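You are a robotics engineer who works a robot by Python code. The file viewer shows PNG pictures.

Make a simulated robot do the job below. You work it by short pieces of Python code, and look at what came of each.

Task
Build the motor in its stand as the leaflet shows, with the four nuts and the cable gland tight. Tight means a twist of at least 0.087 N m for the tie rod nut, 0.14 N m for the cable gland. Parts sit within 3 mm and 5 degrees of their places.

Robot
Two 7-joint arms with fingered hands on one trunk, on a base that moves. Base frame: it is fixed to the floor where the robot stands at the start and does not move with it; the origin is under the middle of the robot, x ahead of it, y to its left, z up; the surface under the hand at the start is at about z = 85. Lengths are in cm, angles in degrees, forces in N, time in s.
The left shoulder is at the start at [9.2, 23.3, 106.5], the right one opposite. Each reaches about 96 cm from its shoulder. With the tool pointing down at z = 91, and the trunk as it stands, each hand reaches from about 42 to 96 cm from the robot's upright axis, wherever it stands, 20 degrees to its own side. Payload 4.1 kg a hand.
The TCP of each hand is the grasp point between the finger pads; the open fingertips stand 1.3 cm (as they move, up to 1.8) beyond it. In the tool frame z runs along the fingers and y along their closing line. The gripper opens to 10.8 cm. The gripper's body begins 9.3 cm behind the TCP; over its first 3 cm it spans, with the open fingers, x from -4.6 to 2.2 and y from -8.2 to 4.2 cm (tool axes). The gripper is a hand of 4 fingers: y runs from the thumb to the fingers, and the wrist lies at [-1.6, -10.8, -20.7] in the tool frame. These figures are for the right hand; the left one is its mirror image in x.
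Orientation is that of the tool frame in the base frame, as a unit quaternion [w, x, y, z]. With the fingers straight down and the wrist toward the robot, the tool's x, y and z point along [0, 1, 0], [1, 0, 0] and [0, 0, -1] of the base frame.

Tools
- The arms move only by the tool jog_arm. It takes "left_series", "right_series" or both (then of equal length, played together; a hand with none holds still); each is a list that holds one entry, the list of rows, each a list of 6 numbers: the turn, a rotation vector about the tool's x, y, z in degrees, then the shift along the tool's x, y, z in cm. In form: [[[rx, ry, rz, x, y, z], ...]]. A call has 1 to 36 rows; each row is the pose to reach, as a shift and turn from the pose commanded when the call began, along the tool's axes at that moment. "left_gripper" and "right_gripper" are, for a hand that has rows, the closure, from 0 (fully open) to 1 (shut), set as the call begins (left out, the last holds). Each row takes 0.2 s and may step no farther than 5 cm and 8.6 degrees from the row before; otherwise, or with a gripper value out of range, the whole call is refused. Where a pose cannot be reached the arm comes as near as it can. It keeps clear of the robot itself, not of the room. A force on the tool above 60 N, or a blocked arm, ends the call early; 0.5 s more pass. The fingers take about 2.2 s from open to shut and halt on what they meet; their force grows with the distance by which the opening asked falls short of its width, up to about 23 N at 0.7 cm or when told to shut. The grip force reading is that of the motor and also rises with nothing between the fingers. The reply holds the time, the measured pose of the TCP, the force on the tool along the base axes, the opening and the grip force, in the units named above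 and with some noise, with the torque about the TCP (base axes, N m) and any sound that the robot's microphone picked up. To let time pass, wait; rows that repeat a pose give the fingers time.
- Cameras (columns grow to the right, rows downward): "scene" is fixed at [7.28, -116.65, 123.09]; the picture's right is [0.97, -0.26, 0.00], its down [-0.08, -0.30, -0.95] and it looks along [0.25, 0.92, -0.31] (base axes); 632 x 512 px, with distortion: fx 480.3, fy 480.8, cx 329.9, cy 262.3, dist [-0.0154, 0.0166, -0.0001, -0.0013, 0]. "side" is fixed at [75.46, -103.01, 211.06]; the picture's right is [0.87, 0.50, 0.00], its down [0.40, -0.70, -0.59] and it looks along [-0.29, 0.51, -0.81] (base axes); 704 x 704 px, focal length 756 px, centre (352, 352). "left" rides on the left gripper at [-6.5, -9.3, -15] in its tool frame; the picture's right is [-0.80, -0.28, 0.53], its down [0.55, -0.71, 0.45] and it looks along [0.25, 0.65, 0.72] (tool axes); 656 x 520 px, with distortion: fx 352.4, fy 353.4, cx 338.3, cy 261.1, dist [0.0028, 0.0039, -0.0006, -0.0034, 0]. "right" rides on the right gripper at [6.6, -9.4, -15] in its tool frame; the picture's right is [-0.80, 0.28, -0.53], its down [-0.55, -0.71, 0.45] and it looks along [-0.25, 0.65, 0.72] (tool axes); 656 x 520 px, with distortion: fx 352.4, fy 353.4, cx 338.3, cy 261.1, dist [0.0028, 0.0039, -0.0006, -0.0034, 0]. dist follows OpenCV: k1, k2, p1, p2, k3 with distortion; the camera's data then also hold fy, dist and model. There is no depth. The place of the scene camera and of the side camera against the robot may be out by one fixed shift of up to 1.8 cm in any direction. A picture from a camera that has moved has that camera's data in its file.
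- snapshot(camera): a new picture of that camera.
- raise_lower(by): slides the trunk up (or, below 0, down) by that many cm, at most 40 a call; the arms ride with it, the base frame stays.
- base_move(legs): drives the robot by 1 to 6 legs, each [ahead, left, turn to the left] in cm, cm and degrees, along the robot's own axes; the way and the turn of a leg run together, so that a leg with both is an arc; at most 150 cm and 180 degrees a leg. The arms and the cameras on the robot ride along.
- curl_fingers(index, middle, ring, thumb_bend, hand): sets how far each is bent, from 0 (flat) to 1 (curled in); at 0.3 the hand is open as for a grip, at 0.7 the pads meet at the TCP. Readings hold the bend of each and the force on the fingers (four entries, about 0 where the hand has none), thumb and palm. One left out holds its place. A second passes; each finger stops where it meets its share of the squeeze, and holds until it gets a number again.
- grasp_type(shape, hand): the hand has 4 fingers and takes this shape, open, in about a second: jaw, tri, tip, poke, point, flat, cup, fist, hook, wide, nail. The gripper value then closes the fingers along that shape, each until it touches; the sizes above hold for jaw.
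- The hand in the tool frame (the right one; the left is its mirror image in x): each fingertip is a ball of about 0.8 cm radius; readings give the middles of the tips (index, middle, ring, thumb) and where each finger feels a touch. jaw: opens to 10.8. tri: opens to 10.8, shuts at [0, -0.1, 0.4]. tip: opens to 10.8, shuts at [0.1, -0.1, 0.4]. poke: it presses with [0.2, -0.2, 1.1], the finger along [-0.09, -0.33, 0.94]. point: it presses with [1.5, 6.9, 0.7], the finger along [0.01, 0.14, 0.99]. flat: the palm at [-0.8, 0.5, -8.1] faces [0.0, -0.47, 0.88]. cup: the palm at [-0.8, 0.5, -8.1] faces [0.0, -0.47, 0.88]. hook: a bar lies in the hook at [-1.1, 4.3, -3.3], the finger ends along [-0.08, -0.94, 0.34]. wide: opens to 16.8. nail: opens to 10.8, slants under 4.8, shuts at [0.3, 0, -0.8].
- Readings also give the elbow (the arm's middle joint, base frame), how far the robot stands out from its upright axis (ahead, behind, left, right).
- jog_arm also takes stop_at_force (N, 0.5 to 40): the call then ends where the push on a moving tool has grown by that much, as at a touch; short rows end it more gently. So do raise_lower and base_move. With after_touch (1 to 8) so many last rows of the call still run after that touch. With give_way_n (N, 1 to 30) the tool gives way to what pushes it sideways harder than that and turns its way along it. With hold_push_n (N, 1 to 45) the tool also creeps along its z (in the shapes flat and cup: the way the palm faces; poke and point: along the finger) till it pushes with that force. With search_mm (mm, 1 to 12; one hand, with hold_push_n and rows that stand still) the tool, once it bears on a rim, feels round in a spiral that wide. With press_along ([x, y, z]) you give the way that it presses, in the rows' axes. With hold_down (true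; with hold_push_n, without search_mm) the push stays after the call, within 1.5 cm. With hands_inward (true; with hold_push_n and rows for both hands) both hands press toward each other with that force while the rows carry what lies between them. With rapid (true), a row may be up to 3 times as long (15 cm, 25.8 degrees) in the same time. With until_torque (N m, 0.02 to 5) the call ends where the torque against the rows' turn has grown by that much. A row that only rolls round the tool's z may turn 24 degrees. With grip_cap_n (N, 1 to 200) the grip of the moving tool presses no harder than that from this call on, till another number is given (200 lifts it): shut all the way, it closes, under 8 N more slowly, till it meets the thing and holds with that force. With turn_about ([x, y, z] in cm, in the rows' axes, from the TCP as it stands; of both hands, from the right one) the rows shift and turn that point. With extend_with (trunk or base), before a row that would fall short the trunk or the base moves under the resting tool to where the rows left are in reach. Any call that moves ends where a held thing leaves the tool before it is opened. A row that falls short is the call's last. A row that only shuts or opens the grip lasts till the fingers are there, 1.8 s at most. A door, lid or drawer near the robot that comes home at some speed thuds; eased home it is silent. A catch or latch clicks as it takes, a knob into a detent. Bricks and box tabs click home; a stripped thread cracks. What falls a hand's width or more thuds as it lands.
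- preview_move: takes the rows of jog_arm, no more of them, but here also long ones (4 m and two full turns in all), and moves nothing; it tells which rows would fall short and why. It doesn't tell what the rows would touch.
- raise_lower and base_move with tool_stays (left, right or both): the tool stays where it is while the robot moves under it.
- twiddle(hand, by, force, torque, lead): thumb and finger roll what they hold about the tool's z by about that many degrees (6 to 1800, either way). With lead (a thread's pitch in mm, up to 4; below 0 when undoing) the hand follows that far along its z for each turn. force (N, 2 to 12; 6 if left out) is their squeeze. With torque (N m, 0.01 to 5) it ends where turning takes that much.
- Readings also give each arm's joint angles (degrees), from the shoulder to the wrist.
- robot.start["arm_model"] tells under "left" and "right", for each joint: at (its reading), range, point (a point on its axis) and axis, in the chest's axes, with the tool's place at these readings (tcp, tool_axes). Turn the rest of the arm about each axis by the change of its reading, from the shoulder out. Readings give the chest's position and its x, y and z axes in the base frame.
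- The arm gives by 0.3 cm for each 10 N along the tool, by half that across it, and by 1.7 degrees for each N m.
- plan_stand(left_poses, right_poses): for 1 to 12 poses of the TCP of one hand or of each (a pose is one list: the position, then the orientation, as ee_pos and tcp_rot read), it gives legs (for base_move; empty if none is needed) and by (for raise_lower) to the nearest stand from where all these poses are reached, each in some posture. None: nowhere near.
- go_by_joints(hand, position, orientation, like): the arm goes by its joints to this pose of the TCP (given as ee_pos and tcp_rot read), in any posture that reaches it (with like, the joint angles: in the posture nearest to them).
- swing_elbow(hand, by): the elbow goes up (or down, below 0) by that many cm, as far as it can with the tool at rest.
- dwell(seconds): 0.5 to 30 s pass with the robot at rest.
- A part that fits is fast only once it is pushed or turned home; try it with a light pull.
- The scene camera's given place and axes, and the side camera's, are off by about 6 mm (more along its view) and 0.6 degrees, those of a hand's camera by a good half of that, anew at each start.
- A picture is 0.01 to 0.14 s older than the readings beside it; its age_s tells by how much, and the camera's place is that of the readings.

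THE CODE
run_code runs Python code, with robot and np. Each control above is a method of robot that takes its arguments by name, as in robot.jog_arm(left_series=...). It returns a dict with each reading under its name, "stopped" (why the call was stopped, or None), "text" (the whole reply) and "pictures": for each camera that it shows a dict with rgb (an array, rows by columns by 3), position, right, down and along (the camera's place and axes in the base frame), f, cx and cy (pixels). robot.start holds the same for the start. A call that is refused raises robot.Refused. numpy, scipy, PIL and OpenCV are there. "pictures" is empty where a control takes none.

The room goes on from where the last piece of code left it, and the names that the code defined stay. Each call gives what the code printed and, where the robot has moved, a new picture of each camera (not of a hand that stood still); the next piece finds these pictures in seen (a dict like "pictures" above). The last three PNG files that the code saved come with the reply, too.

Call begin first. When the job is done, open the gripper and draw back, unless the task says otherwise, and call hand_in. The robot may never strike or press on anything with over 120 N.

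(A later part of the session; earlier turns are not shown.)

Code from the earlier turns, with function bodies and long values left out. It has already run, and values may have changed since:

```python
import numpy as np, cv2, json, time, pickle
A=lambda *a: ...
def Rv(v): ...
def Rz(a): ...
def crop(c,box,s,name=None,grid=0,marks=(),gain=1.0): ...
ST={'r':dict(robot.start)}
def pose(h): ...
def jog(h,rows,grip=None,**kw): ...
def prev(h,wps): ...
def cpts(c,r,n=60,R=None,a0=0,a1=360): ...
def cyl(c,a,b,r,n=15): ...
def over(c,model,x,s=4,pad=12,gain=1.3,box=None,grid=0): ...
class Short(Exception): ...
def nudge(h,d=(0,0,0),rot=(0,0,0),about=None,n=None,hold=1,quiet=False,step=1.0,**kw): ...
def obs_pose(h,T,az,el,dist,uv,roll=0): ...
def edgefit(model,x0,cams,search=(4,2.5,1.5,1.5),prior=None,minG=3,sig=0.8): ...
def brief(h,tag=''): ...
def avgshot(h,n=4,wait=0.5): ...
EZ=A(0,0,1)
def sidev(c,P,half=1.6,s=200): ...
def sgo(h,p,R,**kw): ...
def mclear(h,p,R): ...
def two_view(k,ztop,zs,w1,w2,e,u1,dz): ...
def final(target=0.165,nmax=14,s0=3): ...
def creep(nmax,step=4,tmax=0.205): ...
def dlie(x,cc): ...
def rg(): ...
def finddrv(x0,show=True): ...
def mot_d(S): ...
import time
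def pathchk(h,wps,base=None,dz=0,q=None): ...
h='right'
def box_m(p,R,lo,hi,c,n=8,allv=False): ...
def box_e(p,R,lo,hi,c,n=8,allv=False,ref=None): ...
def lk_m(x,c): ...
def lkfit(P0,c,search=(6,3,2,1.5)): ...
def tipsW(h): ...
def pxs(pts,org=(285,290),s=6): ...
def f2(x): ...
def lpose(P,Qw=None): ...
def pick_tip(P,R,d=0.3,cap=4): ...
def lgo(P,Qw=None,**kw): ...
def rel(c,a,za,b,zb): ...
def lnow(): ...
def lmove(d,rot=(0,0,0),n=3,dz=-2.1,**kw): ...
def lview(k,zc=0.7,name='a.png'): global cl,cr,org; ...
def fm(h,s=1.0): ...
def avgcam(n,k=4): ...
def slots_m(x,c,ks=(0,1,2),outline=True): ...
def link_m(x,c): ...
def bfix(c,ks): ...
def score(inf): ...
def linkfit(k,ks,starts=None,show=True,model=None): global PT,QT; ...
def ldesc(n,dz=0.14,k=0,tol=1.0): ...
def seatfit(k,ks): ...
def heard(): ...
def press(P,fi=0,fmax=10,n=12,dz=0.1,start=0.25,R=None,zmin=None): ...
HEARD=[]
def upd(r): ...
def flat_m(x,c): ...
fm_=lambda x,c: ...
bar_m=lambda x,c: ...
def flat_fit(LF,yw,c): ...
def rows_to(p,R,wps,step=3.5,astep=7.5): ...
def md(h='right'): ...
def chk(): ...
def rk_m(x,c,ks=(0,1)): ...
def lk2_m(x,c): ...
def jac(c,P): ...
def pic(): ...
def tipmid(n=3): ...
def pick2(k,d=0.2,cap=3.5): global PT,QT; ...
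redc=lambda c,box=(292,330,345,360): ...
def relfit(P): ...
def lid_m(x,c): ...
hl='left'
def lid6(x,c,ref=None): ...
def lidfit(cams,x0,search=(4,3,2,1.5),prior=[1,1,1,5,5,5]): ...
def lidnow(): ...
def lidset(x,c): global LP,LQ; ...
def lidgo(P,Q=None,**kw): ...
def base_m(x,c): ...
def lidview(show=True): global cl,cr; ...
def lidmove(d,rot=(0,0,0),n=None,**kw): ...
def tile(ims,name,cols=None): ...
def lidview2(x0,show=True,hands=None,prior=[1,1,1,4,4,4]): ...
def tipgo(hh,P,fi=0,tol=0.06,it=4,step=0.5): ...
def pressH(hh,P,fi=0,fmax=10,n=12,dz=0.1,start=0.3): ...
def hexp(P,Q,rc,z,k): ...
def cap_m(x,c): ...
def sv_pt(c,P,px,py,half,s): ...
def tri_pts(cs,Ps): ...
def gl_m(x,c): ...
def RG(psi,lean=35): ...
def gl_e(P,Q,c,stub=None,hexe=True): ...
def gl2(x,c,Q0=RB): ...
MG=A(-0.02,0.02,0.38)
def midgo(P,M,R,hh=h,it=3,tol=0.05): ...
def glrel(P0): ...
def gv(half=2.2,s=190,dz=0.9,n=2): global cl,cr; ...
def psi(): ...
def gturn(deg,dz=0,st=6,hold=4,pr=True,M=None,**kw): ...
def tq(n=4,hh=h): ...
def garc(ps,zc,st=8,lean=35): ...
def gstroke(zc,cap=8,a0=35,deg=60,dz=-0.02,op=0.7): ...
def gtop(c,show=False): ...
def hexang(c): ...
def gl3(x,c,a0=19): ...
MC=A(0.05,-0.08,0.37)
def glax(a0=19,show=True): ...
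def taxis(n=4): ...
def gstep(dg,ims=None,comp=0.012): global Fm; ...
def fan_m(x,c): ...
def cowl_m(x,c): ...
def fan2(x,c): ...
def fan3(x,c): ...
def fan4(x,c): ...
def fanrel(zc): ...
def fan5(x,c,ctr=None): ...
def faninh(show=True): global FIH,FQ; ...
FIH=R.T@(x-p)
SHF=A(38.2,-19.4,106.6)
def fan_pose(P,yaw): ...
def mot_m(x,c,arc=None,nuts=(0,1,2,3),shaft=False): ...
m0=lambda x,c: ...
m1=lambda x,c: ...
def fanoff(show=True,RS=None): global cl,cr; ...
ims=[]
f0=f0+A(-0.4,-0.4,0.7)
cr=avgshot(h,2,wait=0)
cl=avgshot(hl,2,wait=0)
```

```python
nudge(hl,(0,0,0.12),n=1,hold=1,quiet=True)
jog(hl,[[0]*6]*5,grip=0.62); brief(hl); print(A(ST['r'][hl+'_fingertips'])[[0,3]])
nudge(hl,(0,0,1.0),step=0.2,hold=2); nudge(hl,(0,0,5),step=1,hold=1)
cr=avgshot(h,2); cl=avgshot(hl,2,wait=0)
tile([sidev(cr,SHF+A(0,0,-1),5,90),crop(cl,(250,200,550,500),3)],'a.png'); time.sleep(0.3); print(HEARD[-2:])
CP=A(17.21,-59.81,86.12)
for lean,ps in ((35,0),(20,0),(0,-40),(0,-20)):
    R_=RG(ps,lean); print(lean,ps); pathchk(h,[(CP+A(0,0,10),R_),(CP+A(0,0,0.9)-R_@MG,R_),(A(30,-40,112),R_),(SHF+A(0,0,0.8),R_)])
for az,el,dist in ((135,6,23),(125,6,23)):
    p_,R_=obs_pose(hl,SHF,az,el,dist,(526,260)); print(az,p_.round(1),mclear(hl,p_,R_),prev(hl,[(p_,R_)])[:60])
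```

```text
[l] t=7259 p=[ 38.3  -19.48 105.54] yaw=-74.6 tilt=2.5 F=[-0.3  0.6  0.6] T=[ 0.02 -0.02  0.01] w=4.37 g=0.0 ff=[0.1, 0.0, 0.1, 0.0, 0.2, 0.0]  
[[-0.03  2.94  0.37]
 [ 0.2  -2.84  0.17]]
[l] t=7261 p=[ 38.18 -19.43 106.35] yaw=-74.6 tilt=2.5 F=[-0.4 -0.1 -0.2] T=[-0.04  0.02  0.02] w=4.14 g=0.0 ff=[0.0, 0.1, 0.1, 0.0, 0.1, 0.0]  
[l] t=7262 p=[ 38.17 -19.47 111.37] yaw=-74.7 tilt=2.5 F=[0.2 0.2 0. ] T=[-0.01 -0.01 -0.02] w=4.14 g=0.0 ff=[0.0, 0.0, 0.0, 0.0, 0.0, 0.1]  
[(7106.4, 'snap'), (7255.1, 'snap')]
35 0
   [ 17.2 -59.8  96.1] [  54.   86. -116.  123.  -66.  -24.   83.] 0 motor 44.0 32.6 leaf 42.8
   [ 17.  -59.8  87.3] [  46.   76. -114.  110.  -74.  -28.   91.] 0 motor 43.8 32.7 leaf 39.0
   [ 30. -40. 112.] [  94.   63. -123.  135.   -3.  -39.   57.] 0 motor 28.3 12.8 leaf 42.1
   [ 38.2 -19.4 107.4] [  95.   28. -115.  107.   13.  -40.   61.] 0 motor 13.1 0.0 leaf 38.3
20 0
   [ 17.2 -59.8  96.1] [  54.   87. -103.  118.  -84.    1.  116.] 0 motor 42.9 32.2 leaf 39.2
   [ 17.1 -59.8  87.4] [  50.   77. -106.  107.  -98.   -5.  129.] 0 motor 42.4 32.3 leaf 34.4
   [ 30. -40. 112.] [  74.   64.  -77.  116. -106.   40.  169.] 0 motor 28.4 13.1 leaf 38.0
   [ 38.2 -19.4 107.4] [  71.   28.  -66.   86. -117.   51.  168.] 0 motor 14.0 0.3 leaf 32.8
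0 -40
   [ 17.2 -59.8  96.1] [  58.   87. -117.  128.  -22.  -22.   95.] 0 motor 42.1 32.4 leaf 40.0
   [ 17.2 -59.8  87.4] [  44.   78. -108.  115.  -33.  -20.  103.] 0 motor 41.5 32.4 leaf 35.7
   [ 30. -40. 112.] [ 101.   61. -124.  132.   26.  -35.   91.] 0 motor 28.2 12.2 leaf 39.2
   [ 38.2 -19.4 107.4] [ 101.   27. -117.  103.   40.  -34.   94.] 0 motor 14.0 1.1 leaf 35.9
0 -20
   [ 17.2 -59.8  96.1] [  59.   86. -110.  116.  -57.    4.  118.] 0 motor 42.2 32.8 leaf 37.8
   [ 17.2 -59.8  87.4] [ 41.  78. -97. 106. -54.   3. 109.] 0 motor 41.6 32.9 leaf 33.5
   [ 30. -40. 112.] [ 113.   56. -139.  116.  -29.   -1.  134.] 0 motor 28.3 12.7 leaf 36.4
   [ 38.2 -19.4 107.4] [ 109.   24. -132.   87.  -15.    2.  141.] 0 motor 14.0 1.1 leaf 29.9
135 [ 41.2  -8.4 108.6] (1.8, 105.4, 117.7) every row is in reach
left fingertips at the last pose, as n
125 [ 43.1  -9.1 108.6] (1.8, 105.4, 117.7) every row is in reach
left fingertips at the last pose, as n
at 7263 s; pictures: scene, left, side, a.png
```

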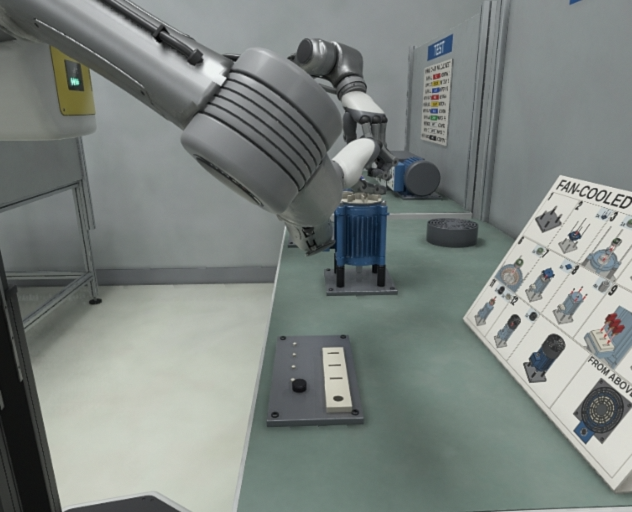

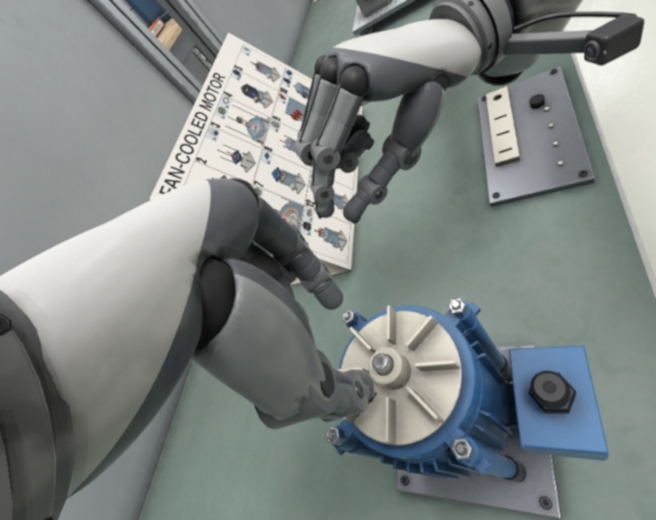

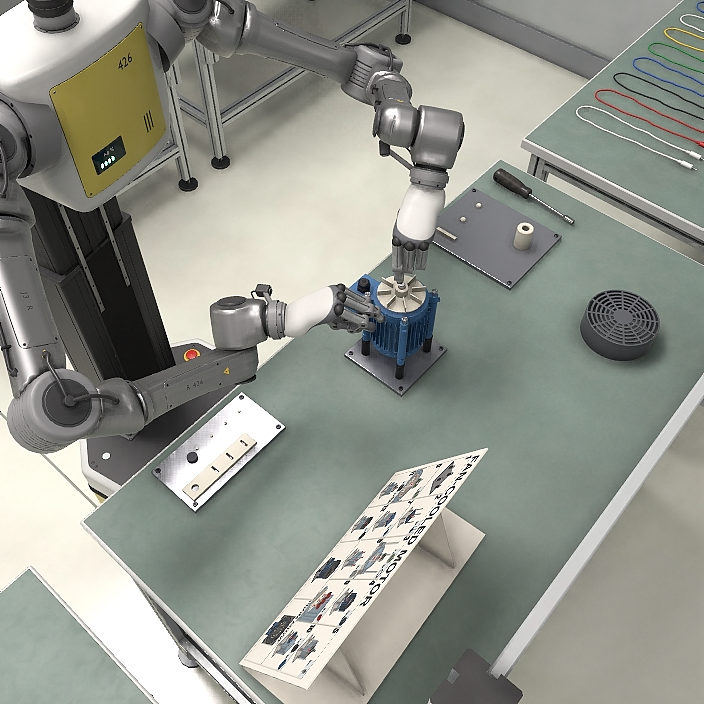

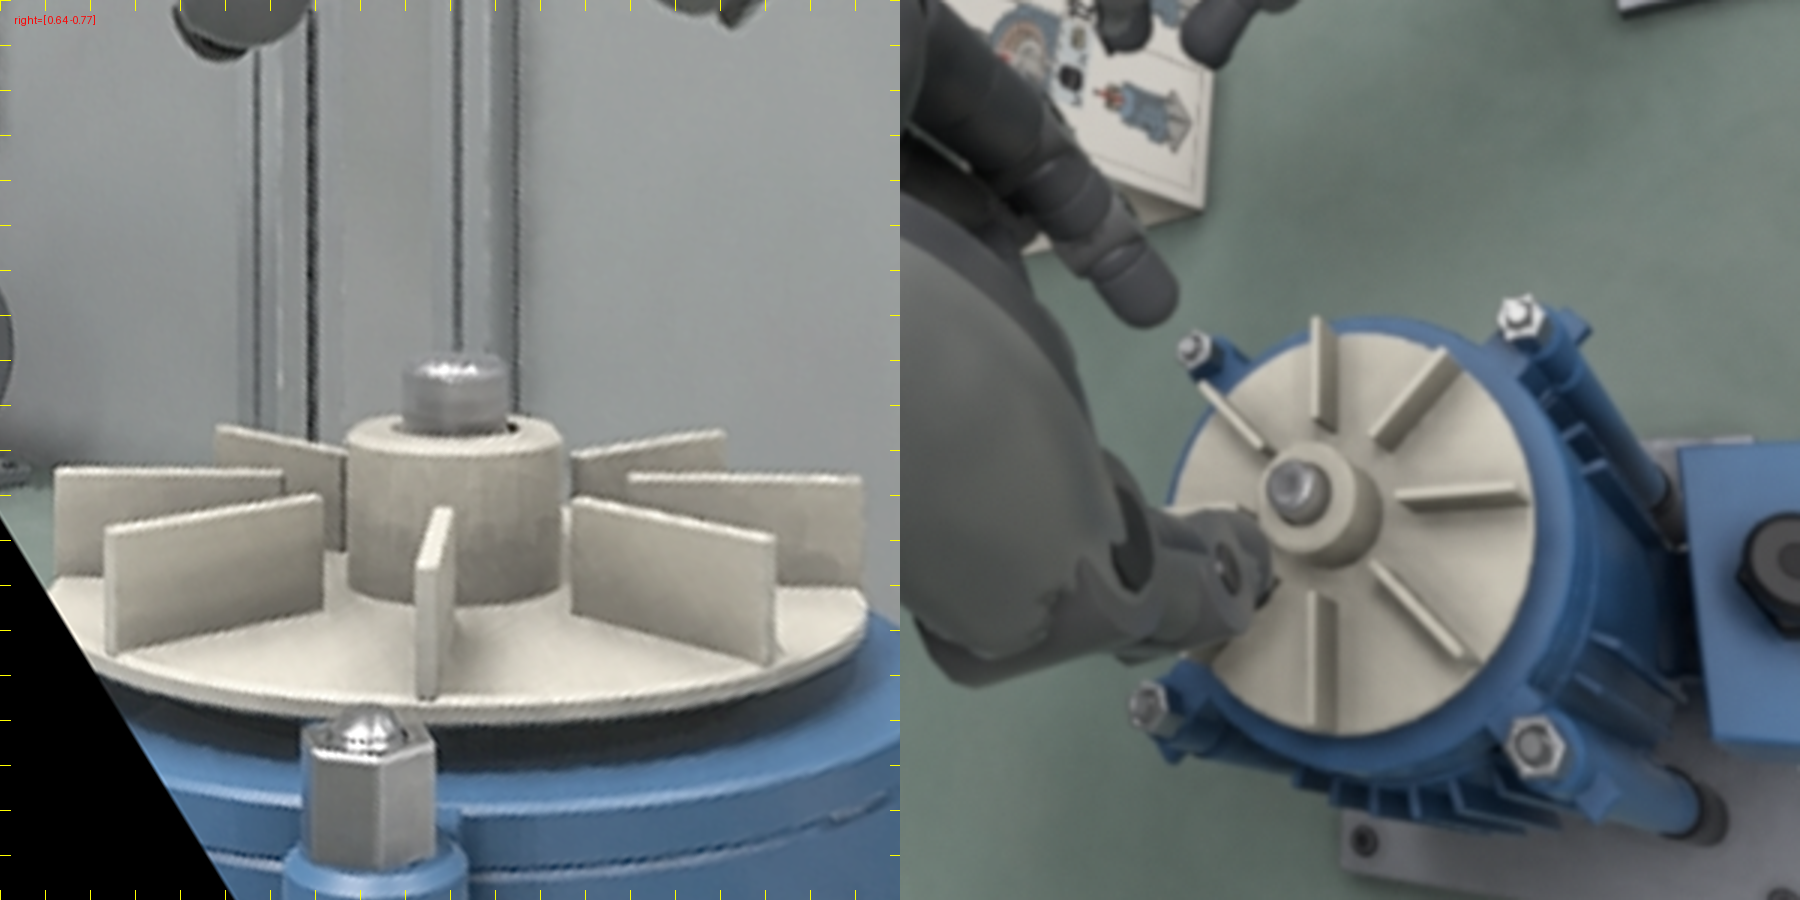

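```python
p,R=pose(h); sgo(h,p+A(-6,-8,2),R,step=3,quiet=True)
p,R=pose(hl); sgo(hl,p+A(0,13,3),R,step=3,quiet=True); jog(hl,[[0]*6]*2,grip=0.9)
pWl,RWl=obs_pose(hl,SHF+A(0,0,0.3),122,5,22,(526,260)); sgo(hl,pWl+A(-1,4,4),RWl,step=3); sgo(hl,pWl,RWl,step=2); print(ST['r'][hl+'_joint angles'],md(hl))
sgo(h,CP+A(0,0,12),RG(0),step=3); r=jog(h,[[0]*6]*3,grip=0.7,grip_cap_n=4); print(r[h+'_joint angles'])
sgo(h,CP+A(0,0,2.4)-RG(0)@MC,RG(0),step=1.5)
def cap2(x,c,ctr=None):
    P=A(x[:3]); Q=Rv(A(x[3],x[4],0)) if len(x)>3 else np.eye(3); ctr=CP if ctr is None else ctr; az=np.degrees(np.arctan2(c['position'][1]-ctr[1],c['position'][0]-ctr[0]))
    return [cpts(P+Q@A(0,0,0.95),0.97,30,R=Q,a0=az+100,a1=az+260),cpts(P,0.99,20,R=Q,a0=az-70,a1=az+70)]+cyl(c,P+Q@A(0,0,.1),P+Q@A(0,0,.8),0.99,6)
c=avgshot(h,3); x,inf=edgefit(cap2,CP,[c],search=(5,4,3,2,1.5),prior=[1,1,.03]); print(x.round(2),inf)
tile([over(c,cap2,x,9,pad=30),sidev(c,CP+A(0,0,1.5),3,130)],'a.png'); time.sleep(0.3)
```

```text
[l] t=7270 p=[ 43.34  -6.28 112.72] yaw=-49.5 tilt=58.5 F=[-0.3 -0.6 -0.6] T=[0.02 0.01 0.  ] w=1.22 g=0.1 ff=[0.0, 0.1, 0.0, 0.0, 0.1, 0.1]  
[l] t=7272 p=[ 43.9  -10.07 108.69] yaw=-48.7 tilt=59.0 F=[-0.6  0.6 -0.3] T=[-0.04  0.03  0.  ] w=1.22 g=0.1 ff=[0.0, 0.0, 0.0, 0.0, 0.1, 0.0]  
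[13.7, 29.7, -1.9, 102.4, 102.6, -39.0, -60.5] 13.9
[r] t=7275 p=[ 17.4  -59.83  98.14] yaw=78.3 tilt=34.9 F=[ 0.6 -1.1  0.5] T=[ 0.03  0.02 -0.03] w=1.13 g=0.1 ff=[0.1, 0.0, 0.0, 0.0, 0.1, 0.1]  
[55.7, 89.3, -116.4, 127.3, -60.4, -22.9, 77.1]
[r] t=7278 p=[ 16.91 -59.93  88.84] yaw=78.6 tilt=35.1 F=[ 1.4 -0.1 -0.4] T=[0.01 0.   0.  ] w=3.04 g=0.0 ff=[0.0, 0.0, 0.0, 0.0, 0.0, 0.0]  
[ 17.22 -59.83  86.11] used 62/62 med 0.18px in 0.98
at 7279 s; pictures: scene, right, left, side, a.png
```

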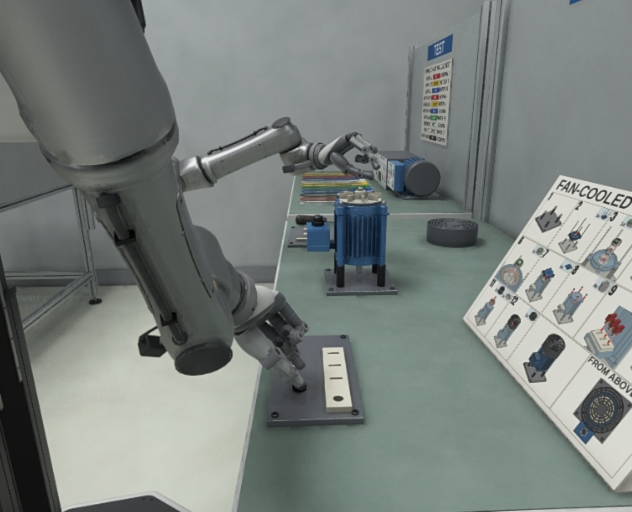

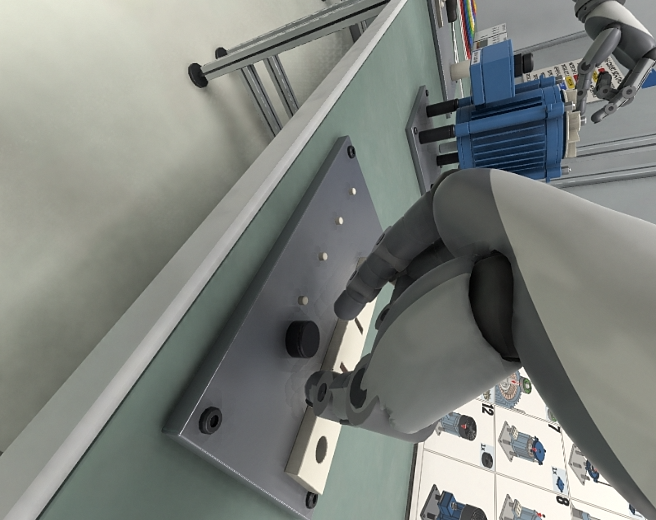

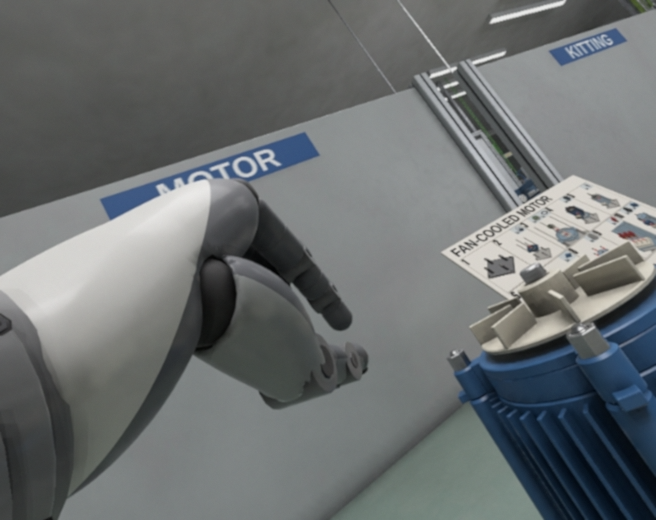

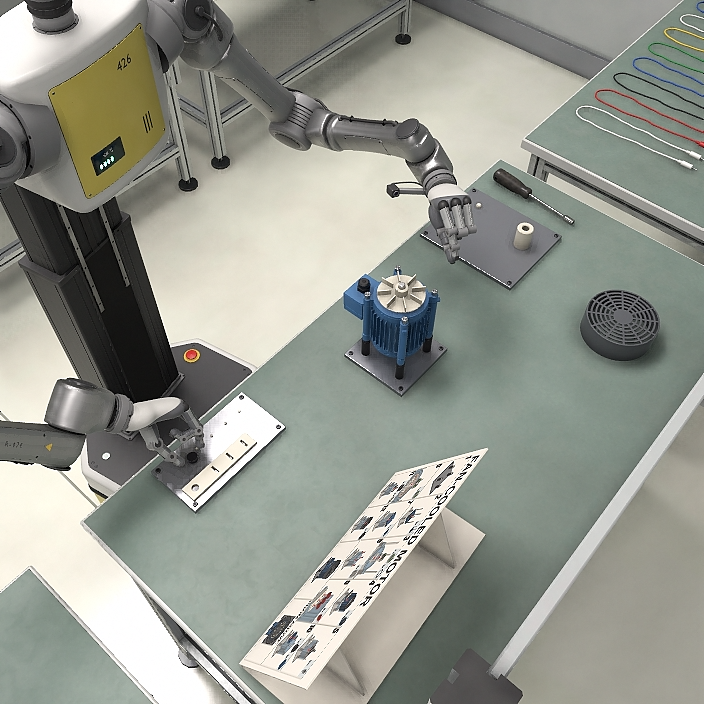

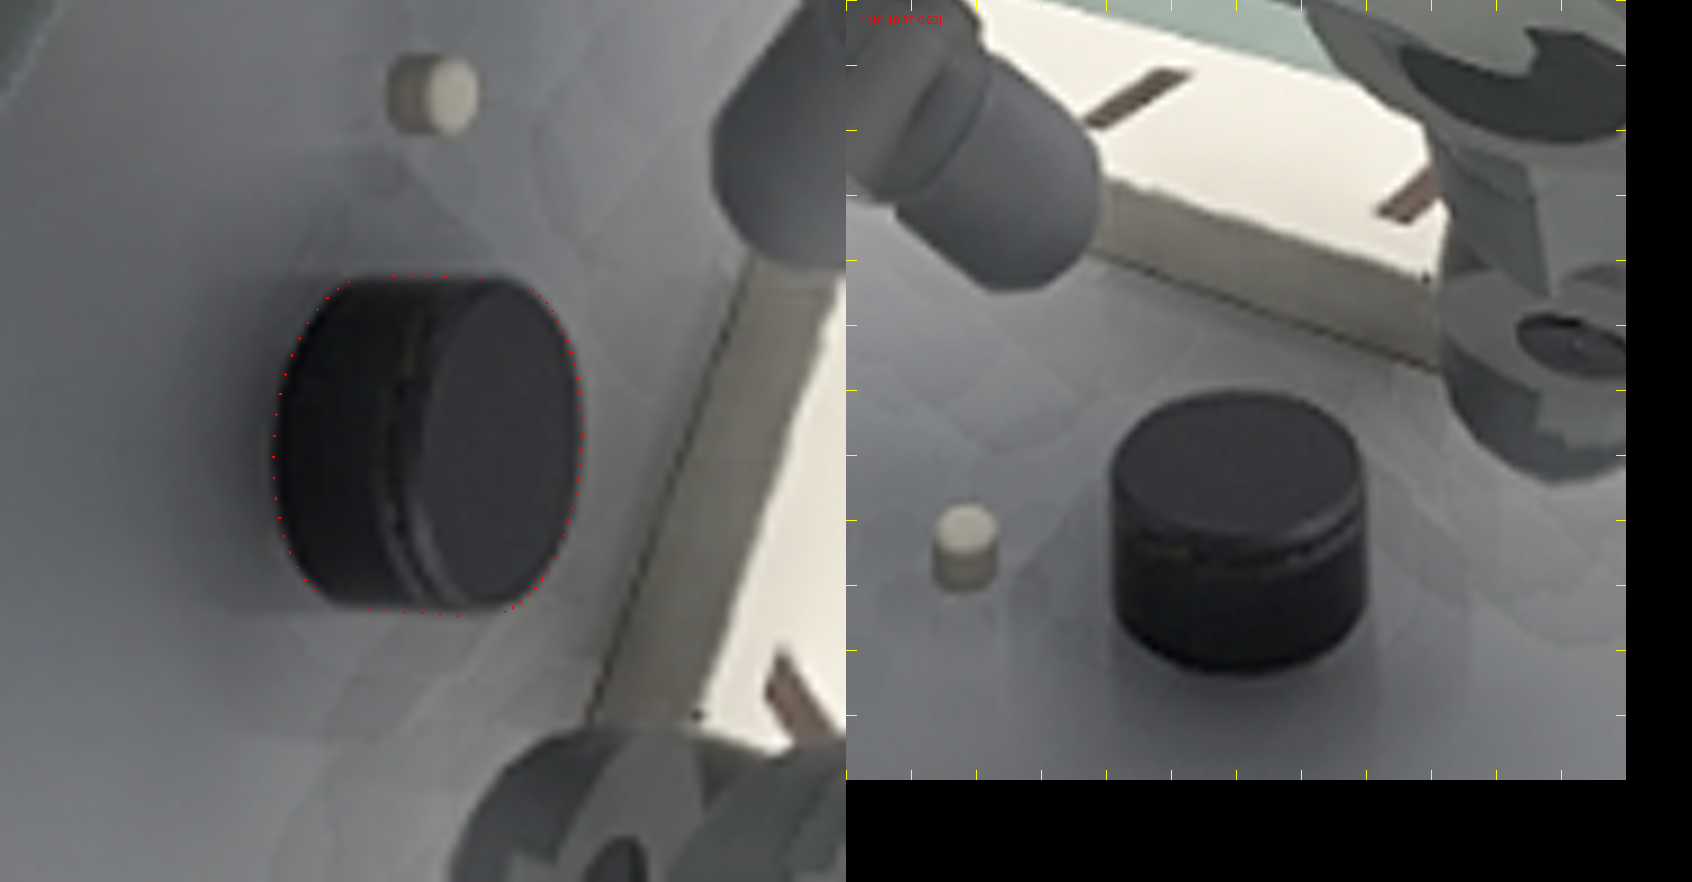

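```python
CP=x[:3].copy(); R_=RG(-20); jog(h,[[0]*6]*2,grip=0.73)
MK=A(0.02,-0.03,0.38)
sgo(h,CP+A(0,0,1.6)-R_@MK,R_,step=0.6,quiet=True)
def caprel(zc):
    c=avgshot(h,2); x,inf=edgefit(cap2,CP,[c],search=(4,3,2,1.5),prior=[1,1,.02]); return x,x+A(0,0,zc)-c['tp']-c['tR']@MK,c,inf
x,d,c,inf=caprel(1.1); print(x,d,inf); nudge(h,d,step=0.2,hold=2,quiet=True); f0=fm(h,1.0)
for i in range(6):
    x,d,c,inf=caprel(0.0); dl=A(d[0],d[1],0)*(np.hypot(d[0],d[1])>0.05)*0.7
    r=nudge(h,dl+A(0,0,-0.09),n=1,hold=4,quiet=True); f_=A(r[h+'_mean force'])-f0; print(i,d.round(2),f_.round(1),r[h+'_finger forces'][::4])
    if f_[2]>1.0 or max(r[h+'_finger forces'][::4])>0.6: break
x,d,c,inf=caprel(0.0); print(d,A(ST['r'][h+'_fingertips'])[[0,3]])
tile([over(c,cap2,x,9,pad=30),sidev(c,CP+A(0,0,1.0),3,130)],'a.png'); time.sleep(0.3)
```

```text
[ 17.23 -59.77  86.11] [-0.08 -0.02 -0.44] used 62/62 med 0.17px in 1.00
0 [ 0.13 -0.01 -1.2 ] [ 1.   0.5 -0.1] [0.0, 0.1]
1 [-0.1   0.03 -1.04] [0.9 0.6 0.1] [0.1, 0.0]
2 [-0.07 -0.02 -0.89] [1.  0.4 0.4] [0.1, 0.0]
3 [-0.06 -0.01 -0.81] [0.9 0.2 0.9] [0.8, 0.0]
[ 0.04 -0.   -0.81] [[-0.01  2.19  0.36]
 [-0.09 -2.3   0.33]]
at 7290 s; pictures: scene, right, side, a.png
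```

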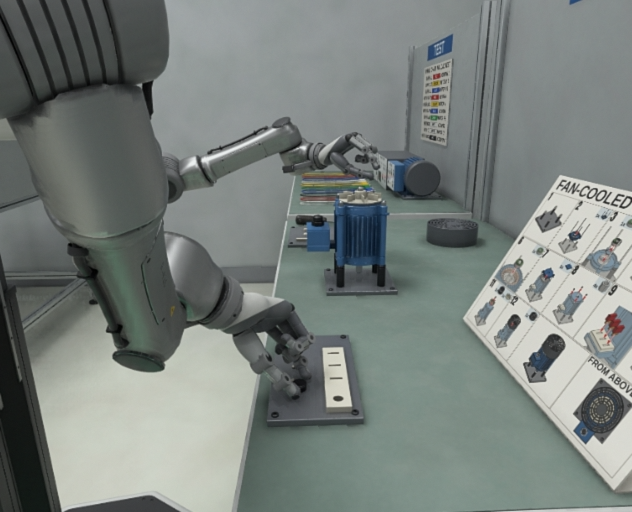

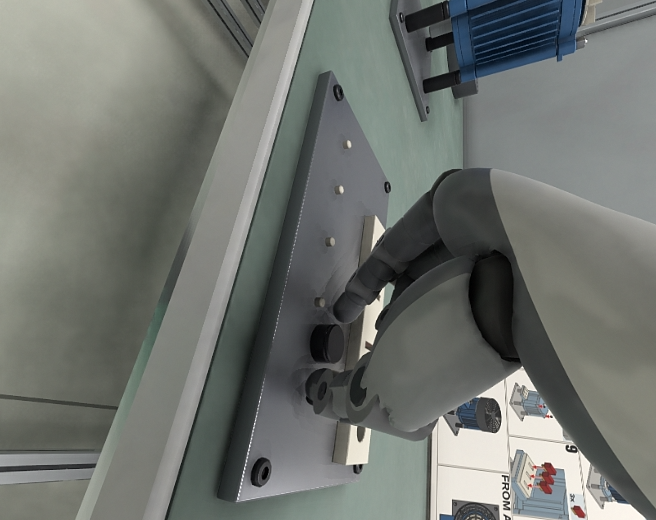

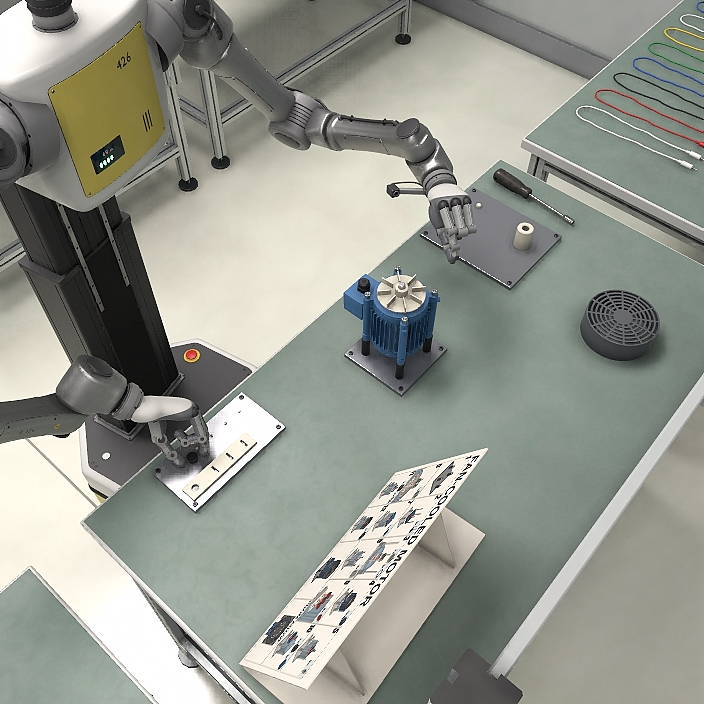

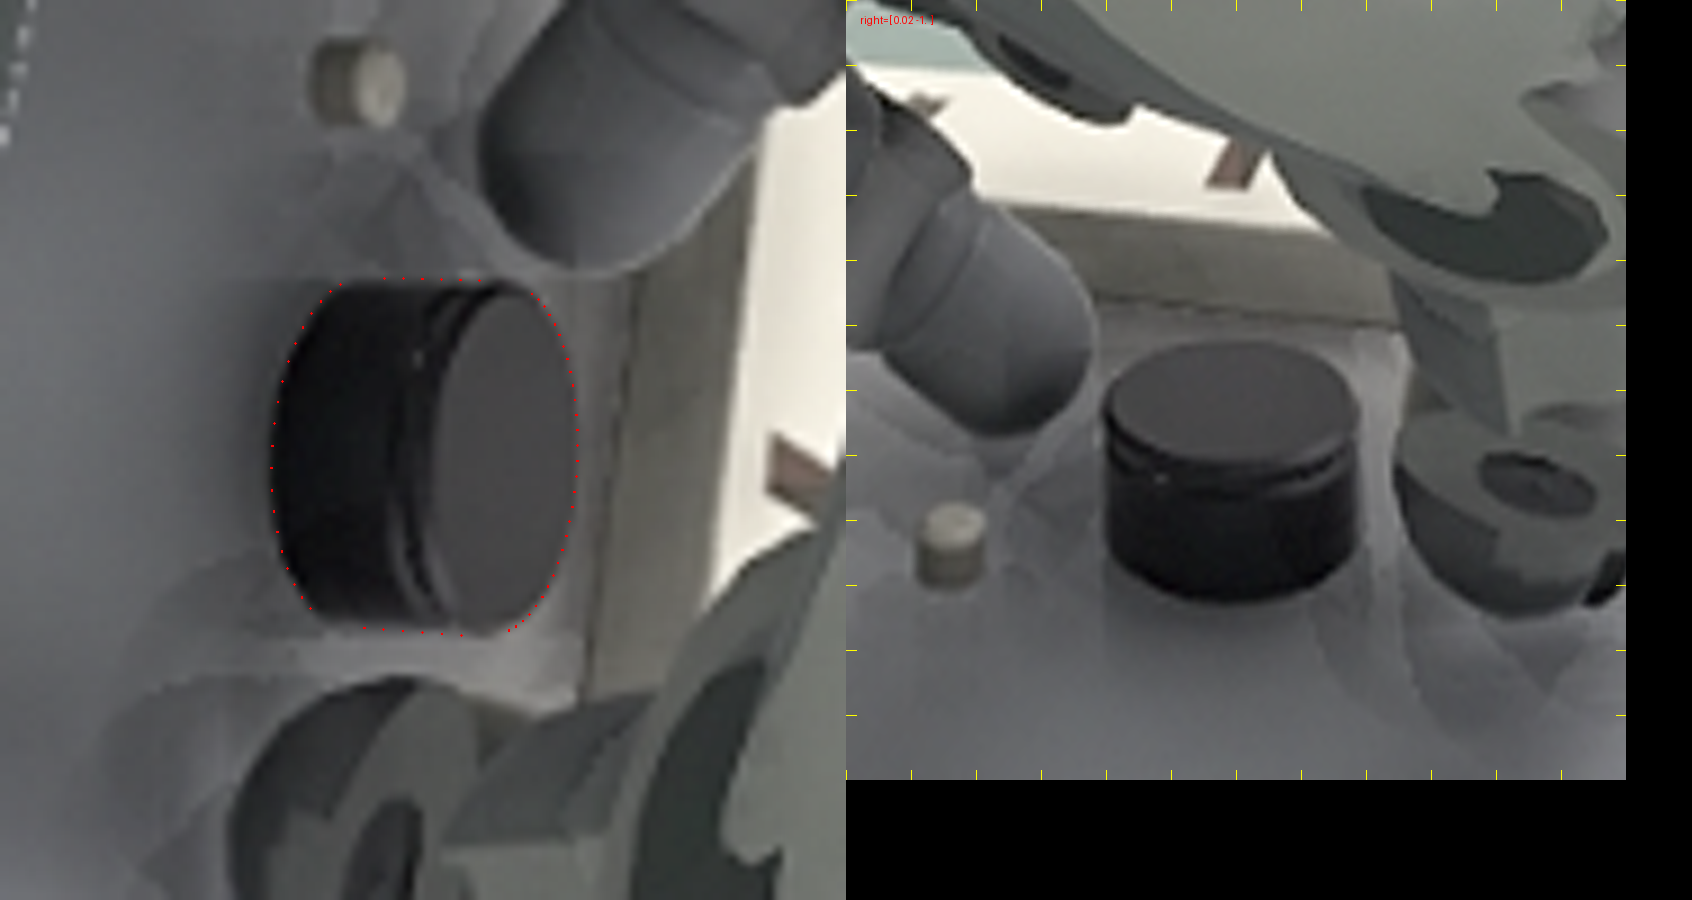

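```python
p,R=pose(h); yv=R[:,1]; ax=np.cross(yv,EZ); ax/=np.linalg.norm(ax)
nudge(h,(0.02,0,-0.06),ax*1.2,about=p+R@MK,n=1,hold=2,quiet=True); print(tipsW(h)[[0,3]].round(2),ST['r'][h+'_finger forces'][::4])
r=jog(h,[[0]*6]*7,grip=0.97,grip_cap_n=4); brief(h); print(A(r[h+'_fingertips'])[[0,3]])
p,R=pose(h); KIH=R.T@(x-p); KQ=R.T@EZ
def capinh(cams=None):
    global KIH,KQ
    c=avgshot(h,3); P0=c['tp']+c['tR']@KIH; n=c['tR']@KQ
    def m(x,c):
        P=A(x[:3]); Q=Rv(A(x[3],x[4],0)); az=np.degrees(np.arctan2(c['position'][1]-P0[1],c['position'][0]-P0[0]))
        return [cpts(P+Q@A(0,0,0.95),0.97,24,R=Q,a0=az+140,a1=az+250),cpts(P,0.99,20,R=Q,a0=az-80,a1=az+40),cpts(P+Q@A(0,0,0.97),0.9,20,R=Q,a0=az-80,a1=az+40)]+cyl(c,P+Q@A(0,0,.1),P+Q@A(0,0,.8),0.99,6)[1:]
    x,inf=edgefit(m,np.r_[P0,np.degrees(-n[1]),np.degrees(n[0])],[c],search=(4,3,2,1.5),prior=[.3,.3,.15,5,5])
    KIH=c['tR'].T@(x[:3]-c['tp']); KQ=c['tR'].T@Rv(A(x[3],x[4],0))[:,2]; print('cap',x.round(2),'in hand',KIH.round(2),inf,c['tips'][[0,3]].round(2).tolist())
    return x,c,over(c,m,x,8,pad=15)
ims=[capinh()[2]]
nudge(h,(0,0,1.5),step=0.2,hold=3); ims.append(capinh()[2]); upd(robot.dwell(seconds=3)); ims.append(capinh()[2])
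tile(ims,'a.png',3); time.sleep(0.3)
```

```text
[[ 18.27 -57.81  87.04]
 [ 15.99 -61.68  87.01]] [0.0, 2.8]
[r] t=7292 p=[ 16.94 -59.63  87.31] yaw=58.8 tilt=35.2 F=[-1.1 -1.3  4.3] T=[-0.08  0.   -0.05] w=1.64 g=4.5 ff=[3.0, 0.0, 0.0, 0.1, 7.2, 0.1]  
[[ 0.03  1.41  0.39]
 [-0.11 -1.71  0.28]]
cap [ 17.1  -60.03  86.04  -0.16  -0.83] in hand [ 0.49 -0.15  1.14] used 69/70 med 0.11px in 0.93 [[0.03, 1.41, 0.39], [-0.11, -1.71, 0.28]]
[r] t=7295 p=[ 16.91 -59.63  88.76] yaw=59.0 tilt=35.1 F=[-0.6  0.   0.1] T=[-0.01 -0.02  0.01] w=1.67 g=3.1 ff=[2.7, 0.0, 0.0, 0.1, 2.7, 0.0]  
cap [ 17.16 -59.83  87.39   0.93  -1.2 ] in hand [ 0.48 -0.01  1.18] used 69/70 med 0.15px in 0.91 [[0.11, 1.5, 0.36], [0.0, -1.68, 0.34]]
cap [ 17.2  -59.83  87.37   1.13  -1.34] in hand [0.47 0.01 1.2 ] used 70/70 med 0.15px in 0.89 [[0.11, 1.5, 0.36], [0.0, -1.68, 0.34]]
at 7299 s; pictures: scene, right, side, a.png
```

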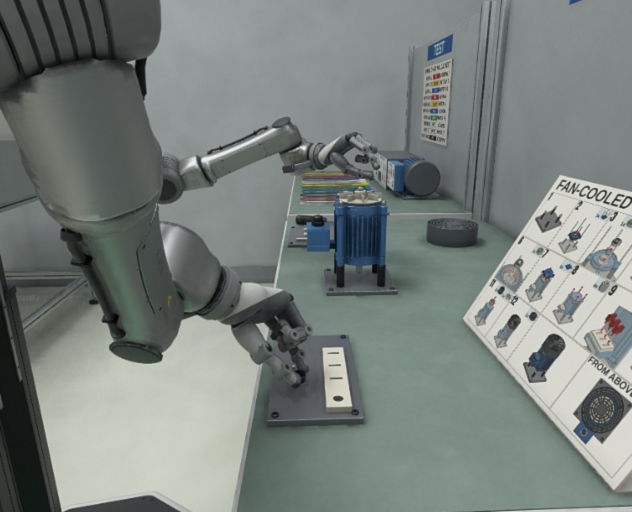

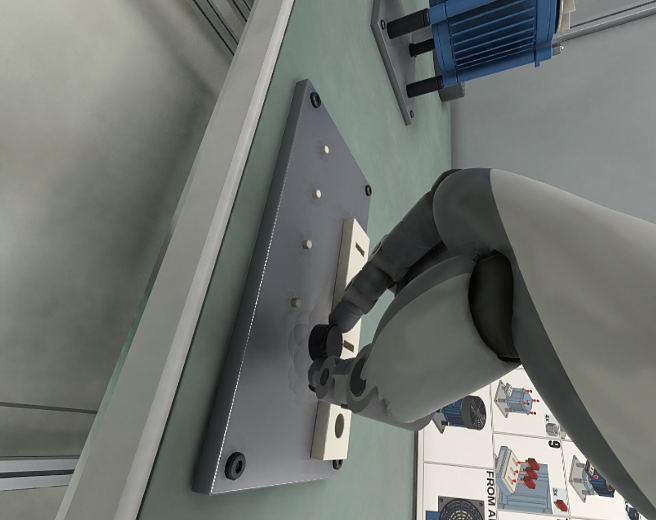

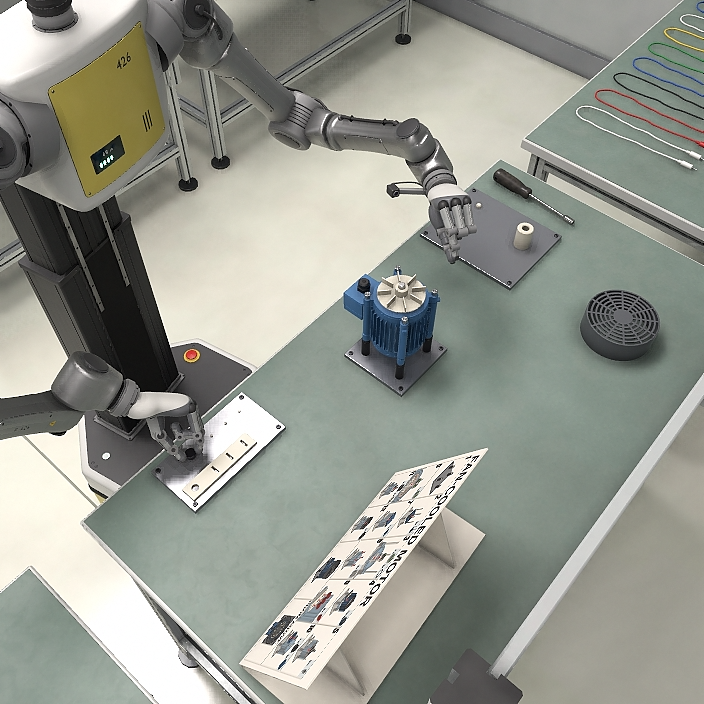

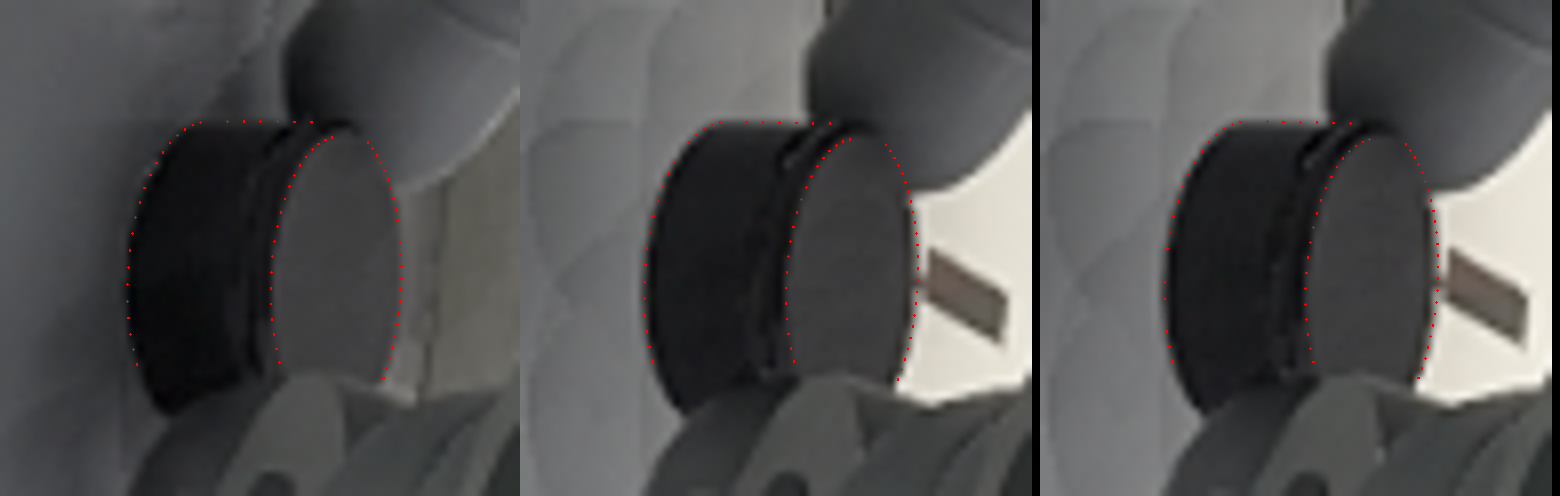

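```python
p,R=pose(h); RK=R.copy()
sgo(h,p+A(2,2,8),RK,step=1.0,quiet=True); sgo(h,A(32,-40,100),Rz(10)@RK,step=1.5); 
if ST['r'][h+'_finger forces'][0]<1.5: raise Short('grip')
sgo(h,A(33,-33,110.5),Rz(20)@RK,step=1.2); RK=Rz(20)@RK
sgo(h,SHF+A(0,0,1.6)-RK@KIH,RK,step=1.2); print(ST['r'][h+'_joint angles'])
sgo(h,SHF+A(0,0,0.7)-RK@KIH,RK,step=0.3)
xk,cr,im=capinh(); cl=avgshot(hl,3,wait=0)
tile([sidev(cr,SHF+A(0,0,0.3),2.2,190),sidev(cl,SHF+A(0,0,0.3),2.2,190)],'a.png'); time.sleep(0.3)
```

```text
[r] t=7306 p=[ 31.99 -40.2  100.01] yaw=69.0 tilt=35.2 F=[-0.4  0.7 -1.2] T=[-0.01  0.01  0.02] w=1.67 g=3.0 ff=[2.7, 0.0, 0.1, 0.0, 2.6, 0.0]  
[r] t=7308 p=[ 32.94 -32.96 110.53] yaw=78.6 tilt=35.0 F=[-0.2 -0.6  0.3] T=[-0.02 -0.03  0.  ] w=1.67 g=2.7 ff=[2.6, 0.0, 0.0, 0.0, 2.6, 0.0]  
[r] t=7312 p=[ 38.06 -19.37 109.5 ] yaw=78.9 tilt=35.2 F=[0.3 0.  0. ] T=[-0.01  0.    0.  ] w=1.67 g=3.1 ff=[2.6, 0.0, 0.0, 0.0, 2.6, 0.1]  
[90.6, 31.2, -106.8, 110.1, 17.4, -44.5, 51.0]
[r] t=7314 p=[ 37.88 -19.41 108.56] yaw=79.5 tilt=35.1 F=[-1.  -0.8  0.2] T=[-0.01  0.02 -0.02] w=1.67 g=3.3 ff=[2.6, 0.1, 0.0, 0.0, 2.5, 0.1]  
cap [ 38.14 -19.48 107.22   1.93  -1.41] in hand [0.47 0.   1.25] used 70/70 med 0.15px in 0.91 [[0.11, 1.5, 0.36], [0.0, -1.68, 0.34]]
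at 7314 s; pictures: scene, right, side, a.png
```

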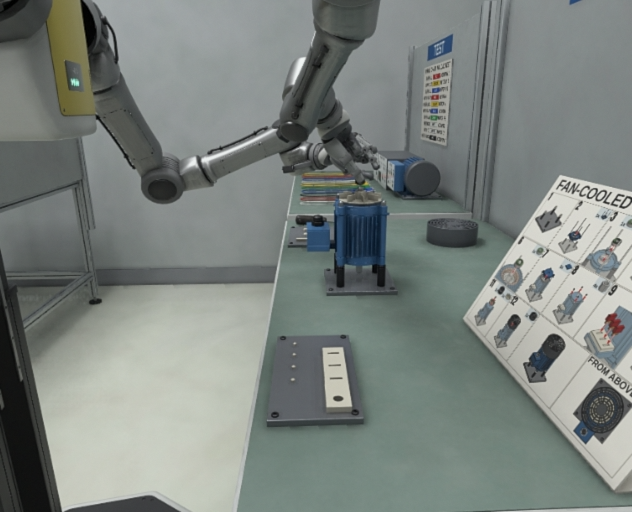

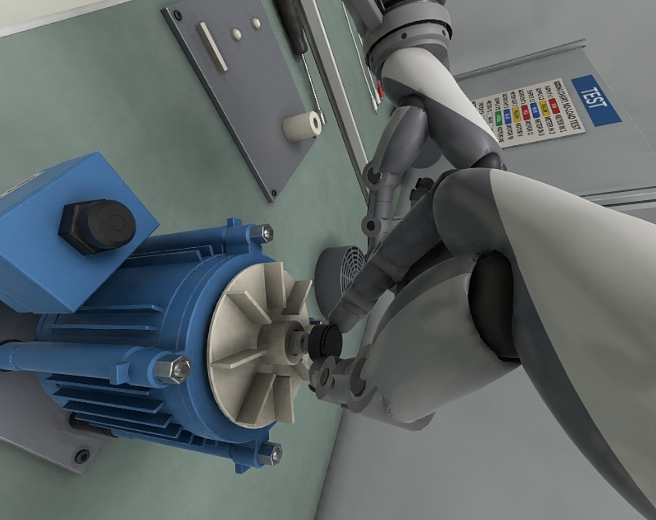

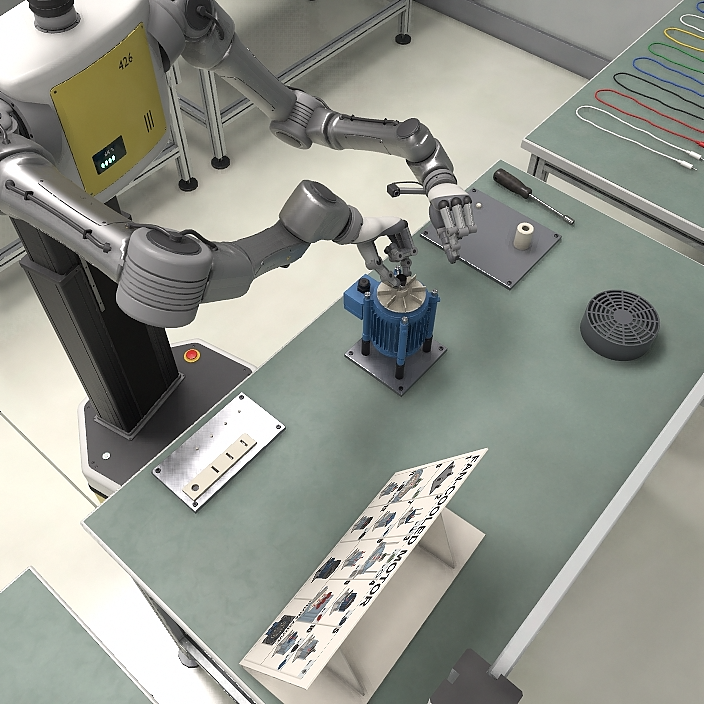

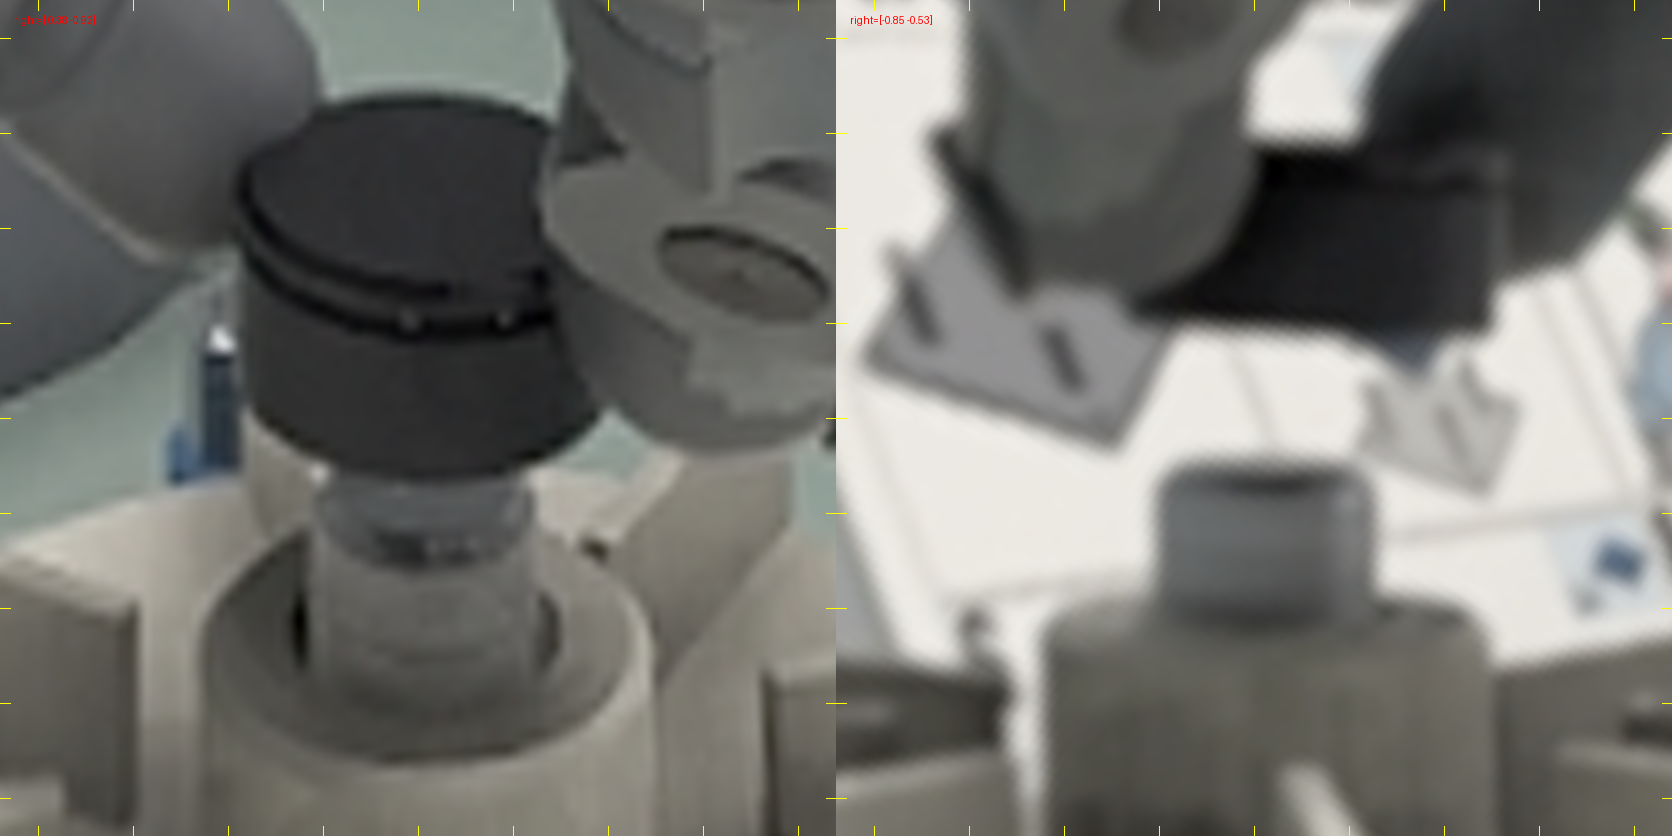

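```python
def kv(half=1.8,s=230,n=2,dz=0.1):
    global cr,cl
    cr=avgshot(h,n); cl=avgshot(hl,n,wait=0); return [sidev(cr,SHF+A(0,0,dz),half,s),sidev(cl,SHF+A(0,0,dz),half,s)]
p,R=pose(h); nudge(h,(0.195,0.11,-0.45),(-1.7,1.3,0),about=p+R@KIH,n=3,hold=3); f0=fm(h,1.0)
tile(kv(),'a.png'); time.sleep(0.3)
```

```text
[r] t=7315 p=[ 38.06 -19.21 108.08] yaw=79.5 tilt=34.1 F=[ 0.4 -0.4 -0.4] T=[-0.01 -0.03  0.01] w=1.67 g=2.8 ff=[2.6, 0.1, 0.0, 0.0, 2.4, 0.0]
at 7317 s; pictures: scene, right, side, a.png
```

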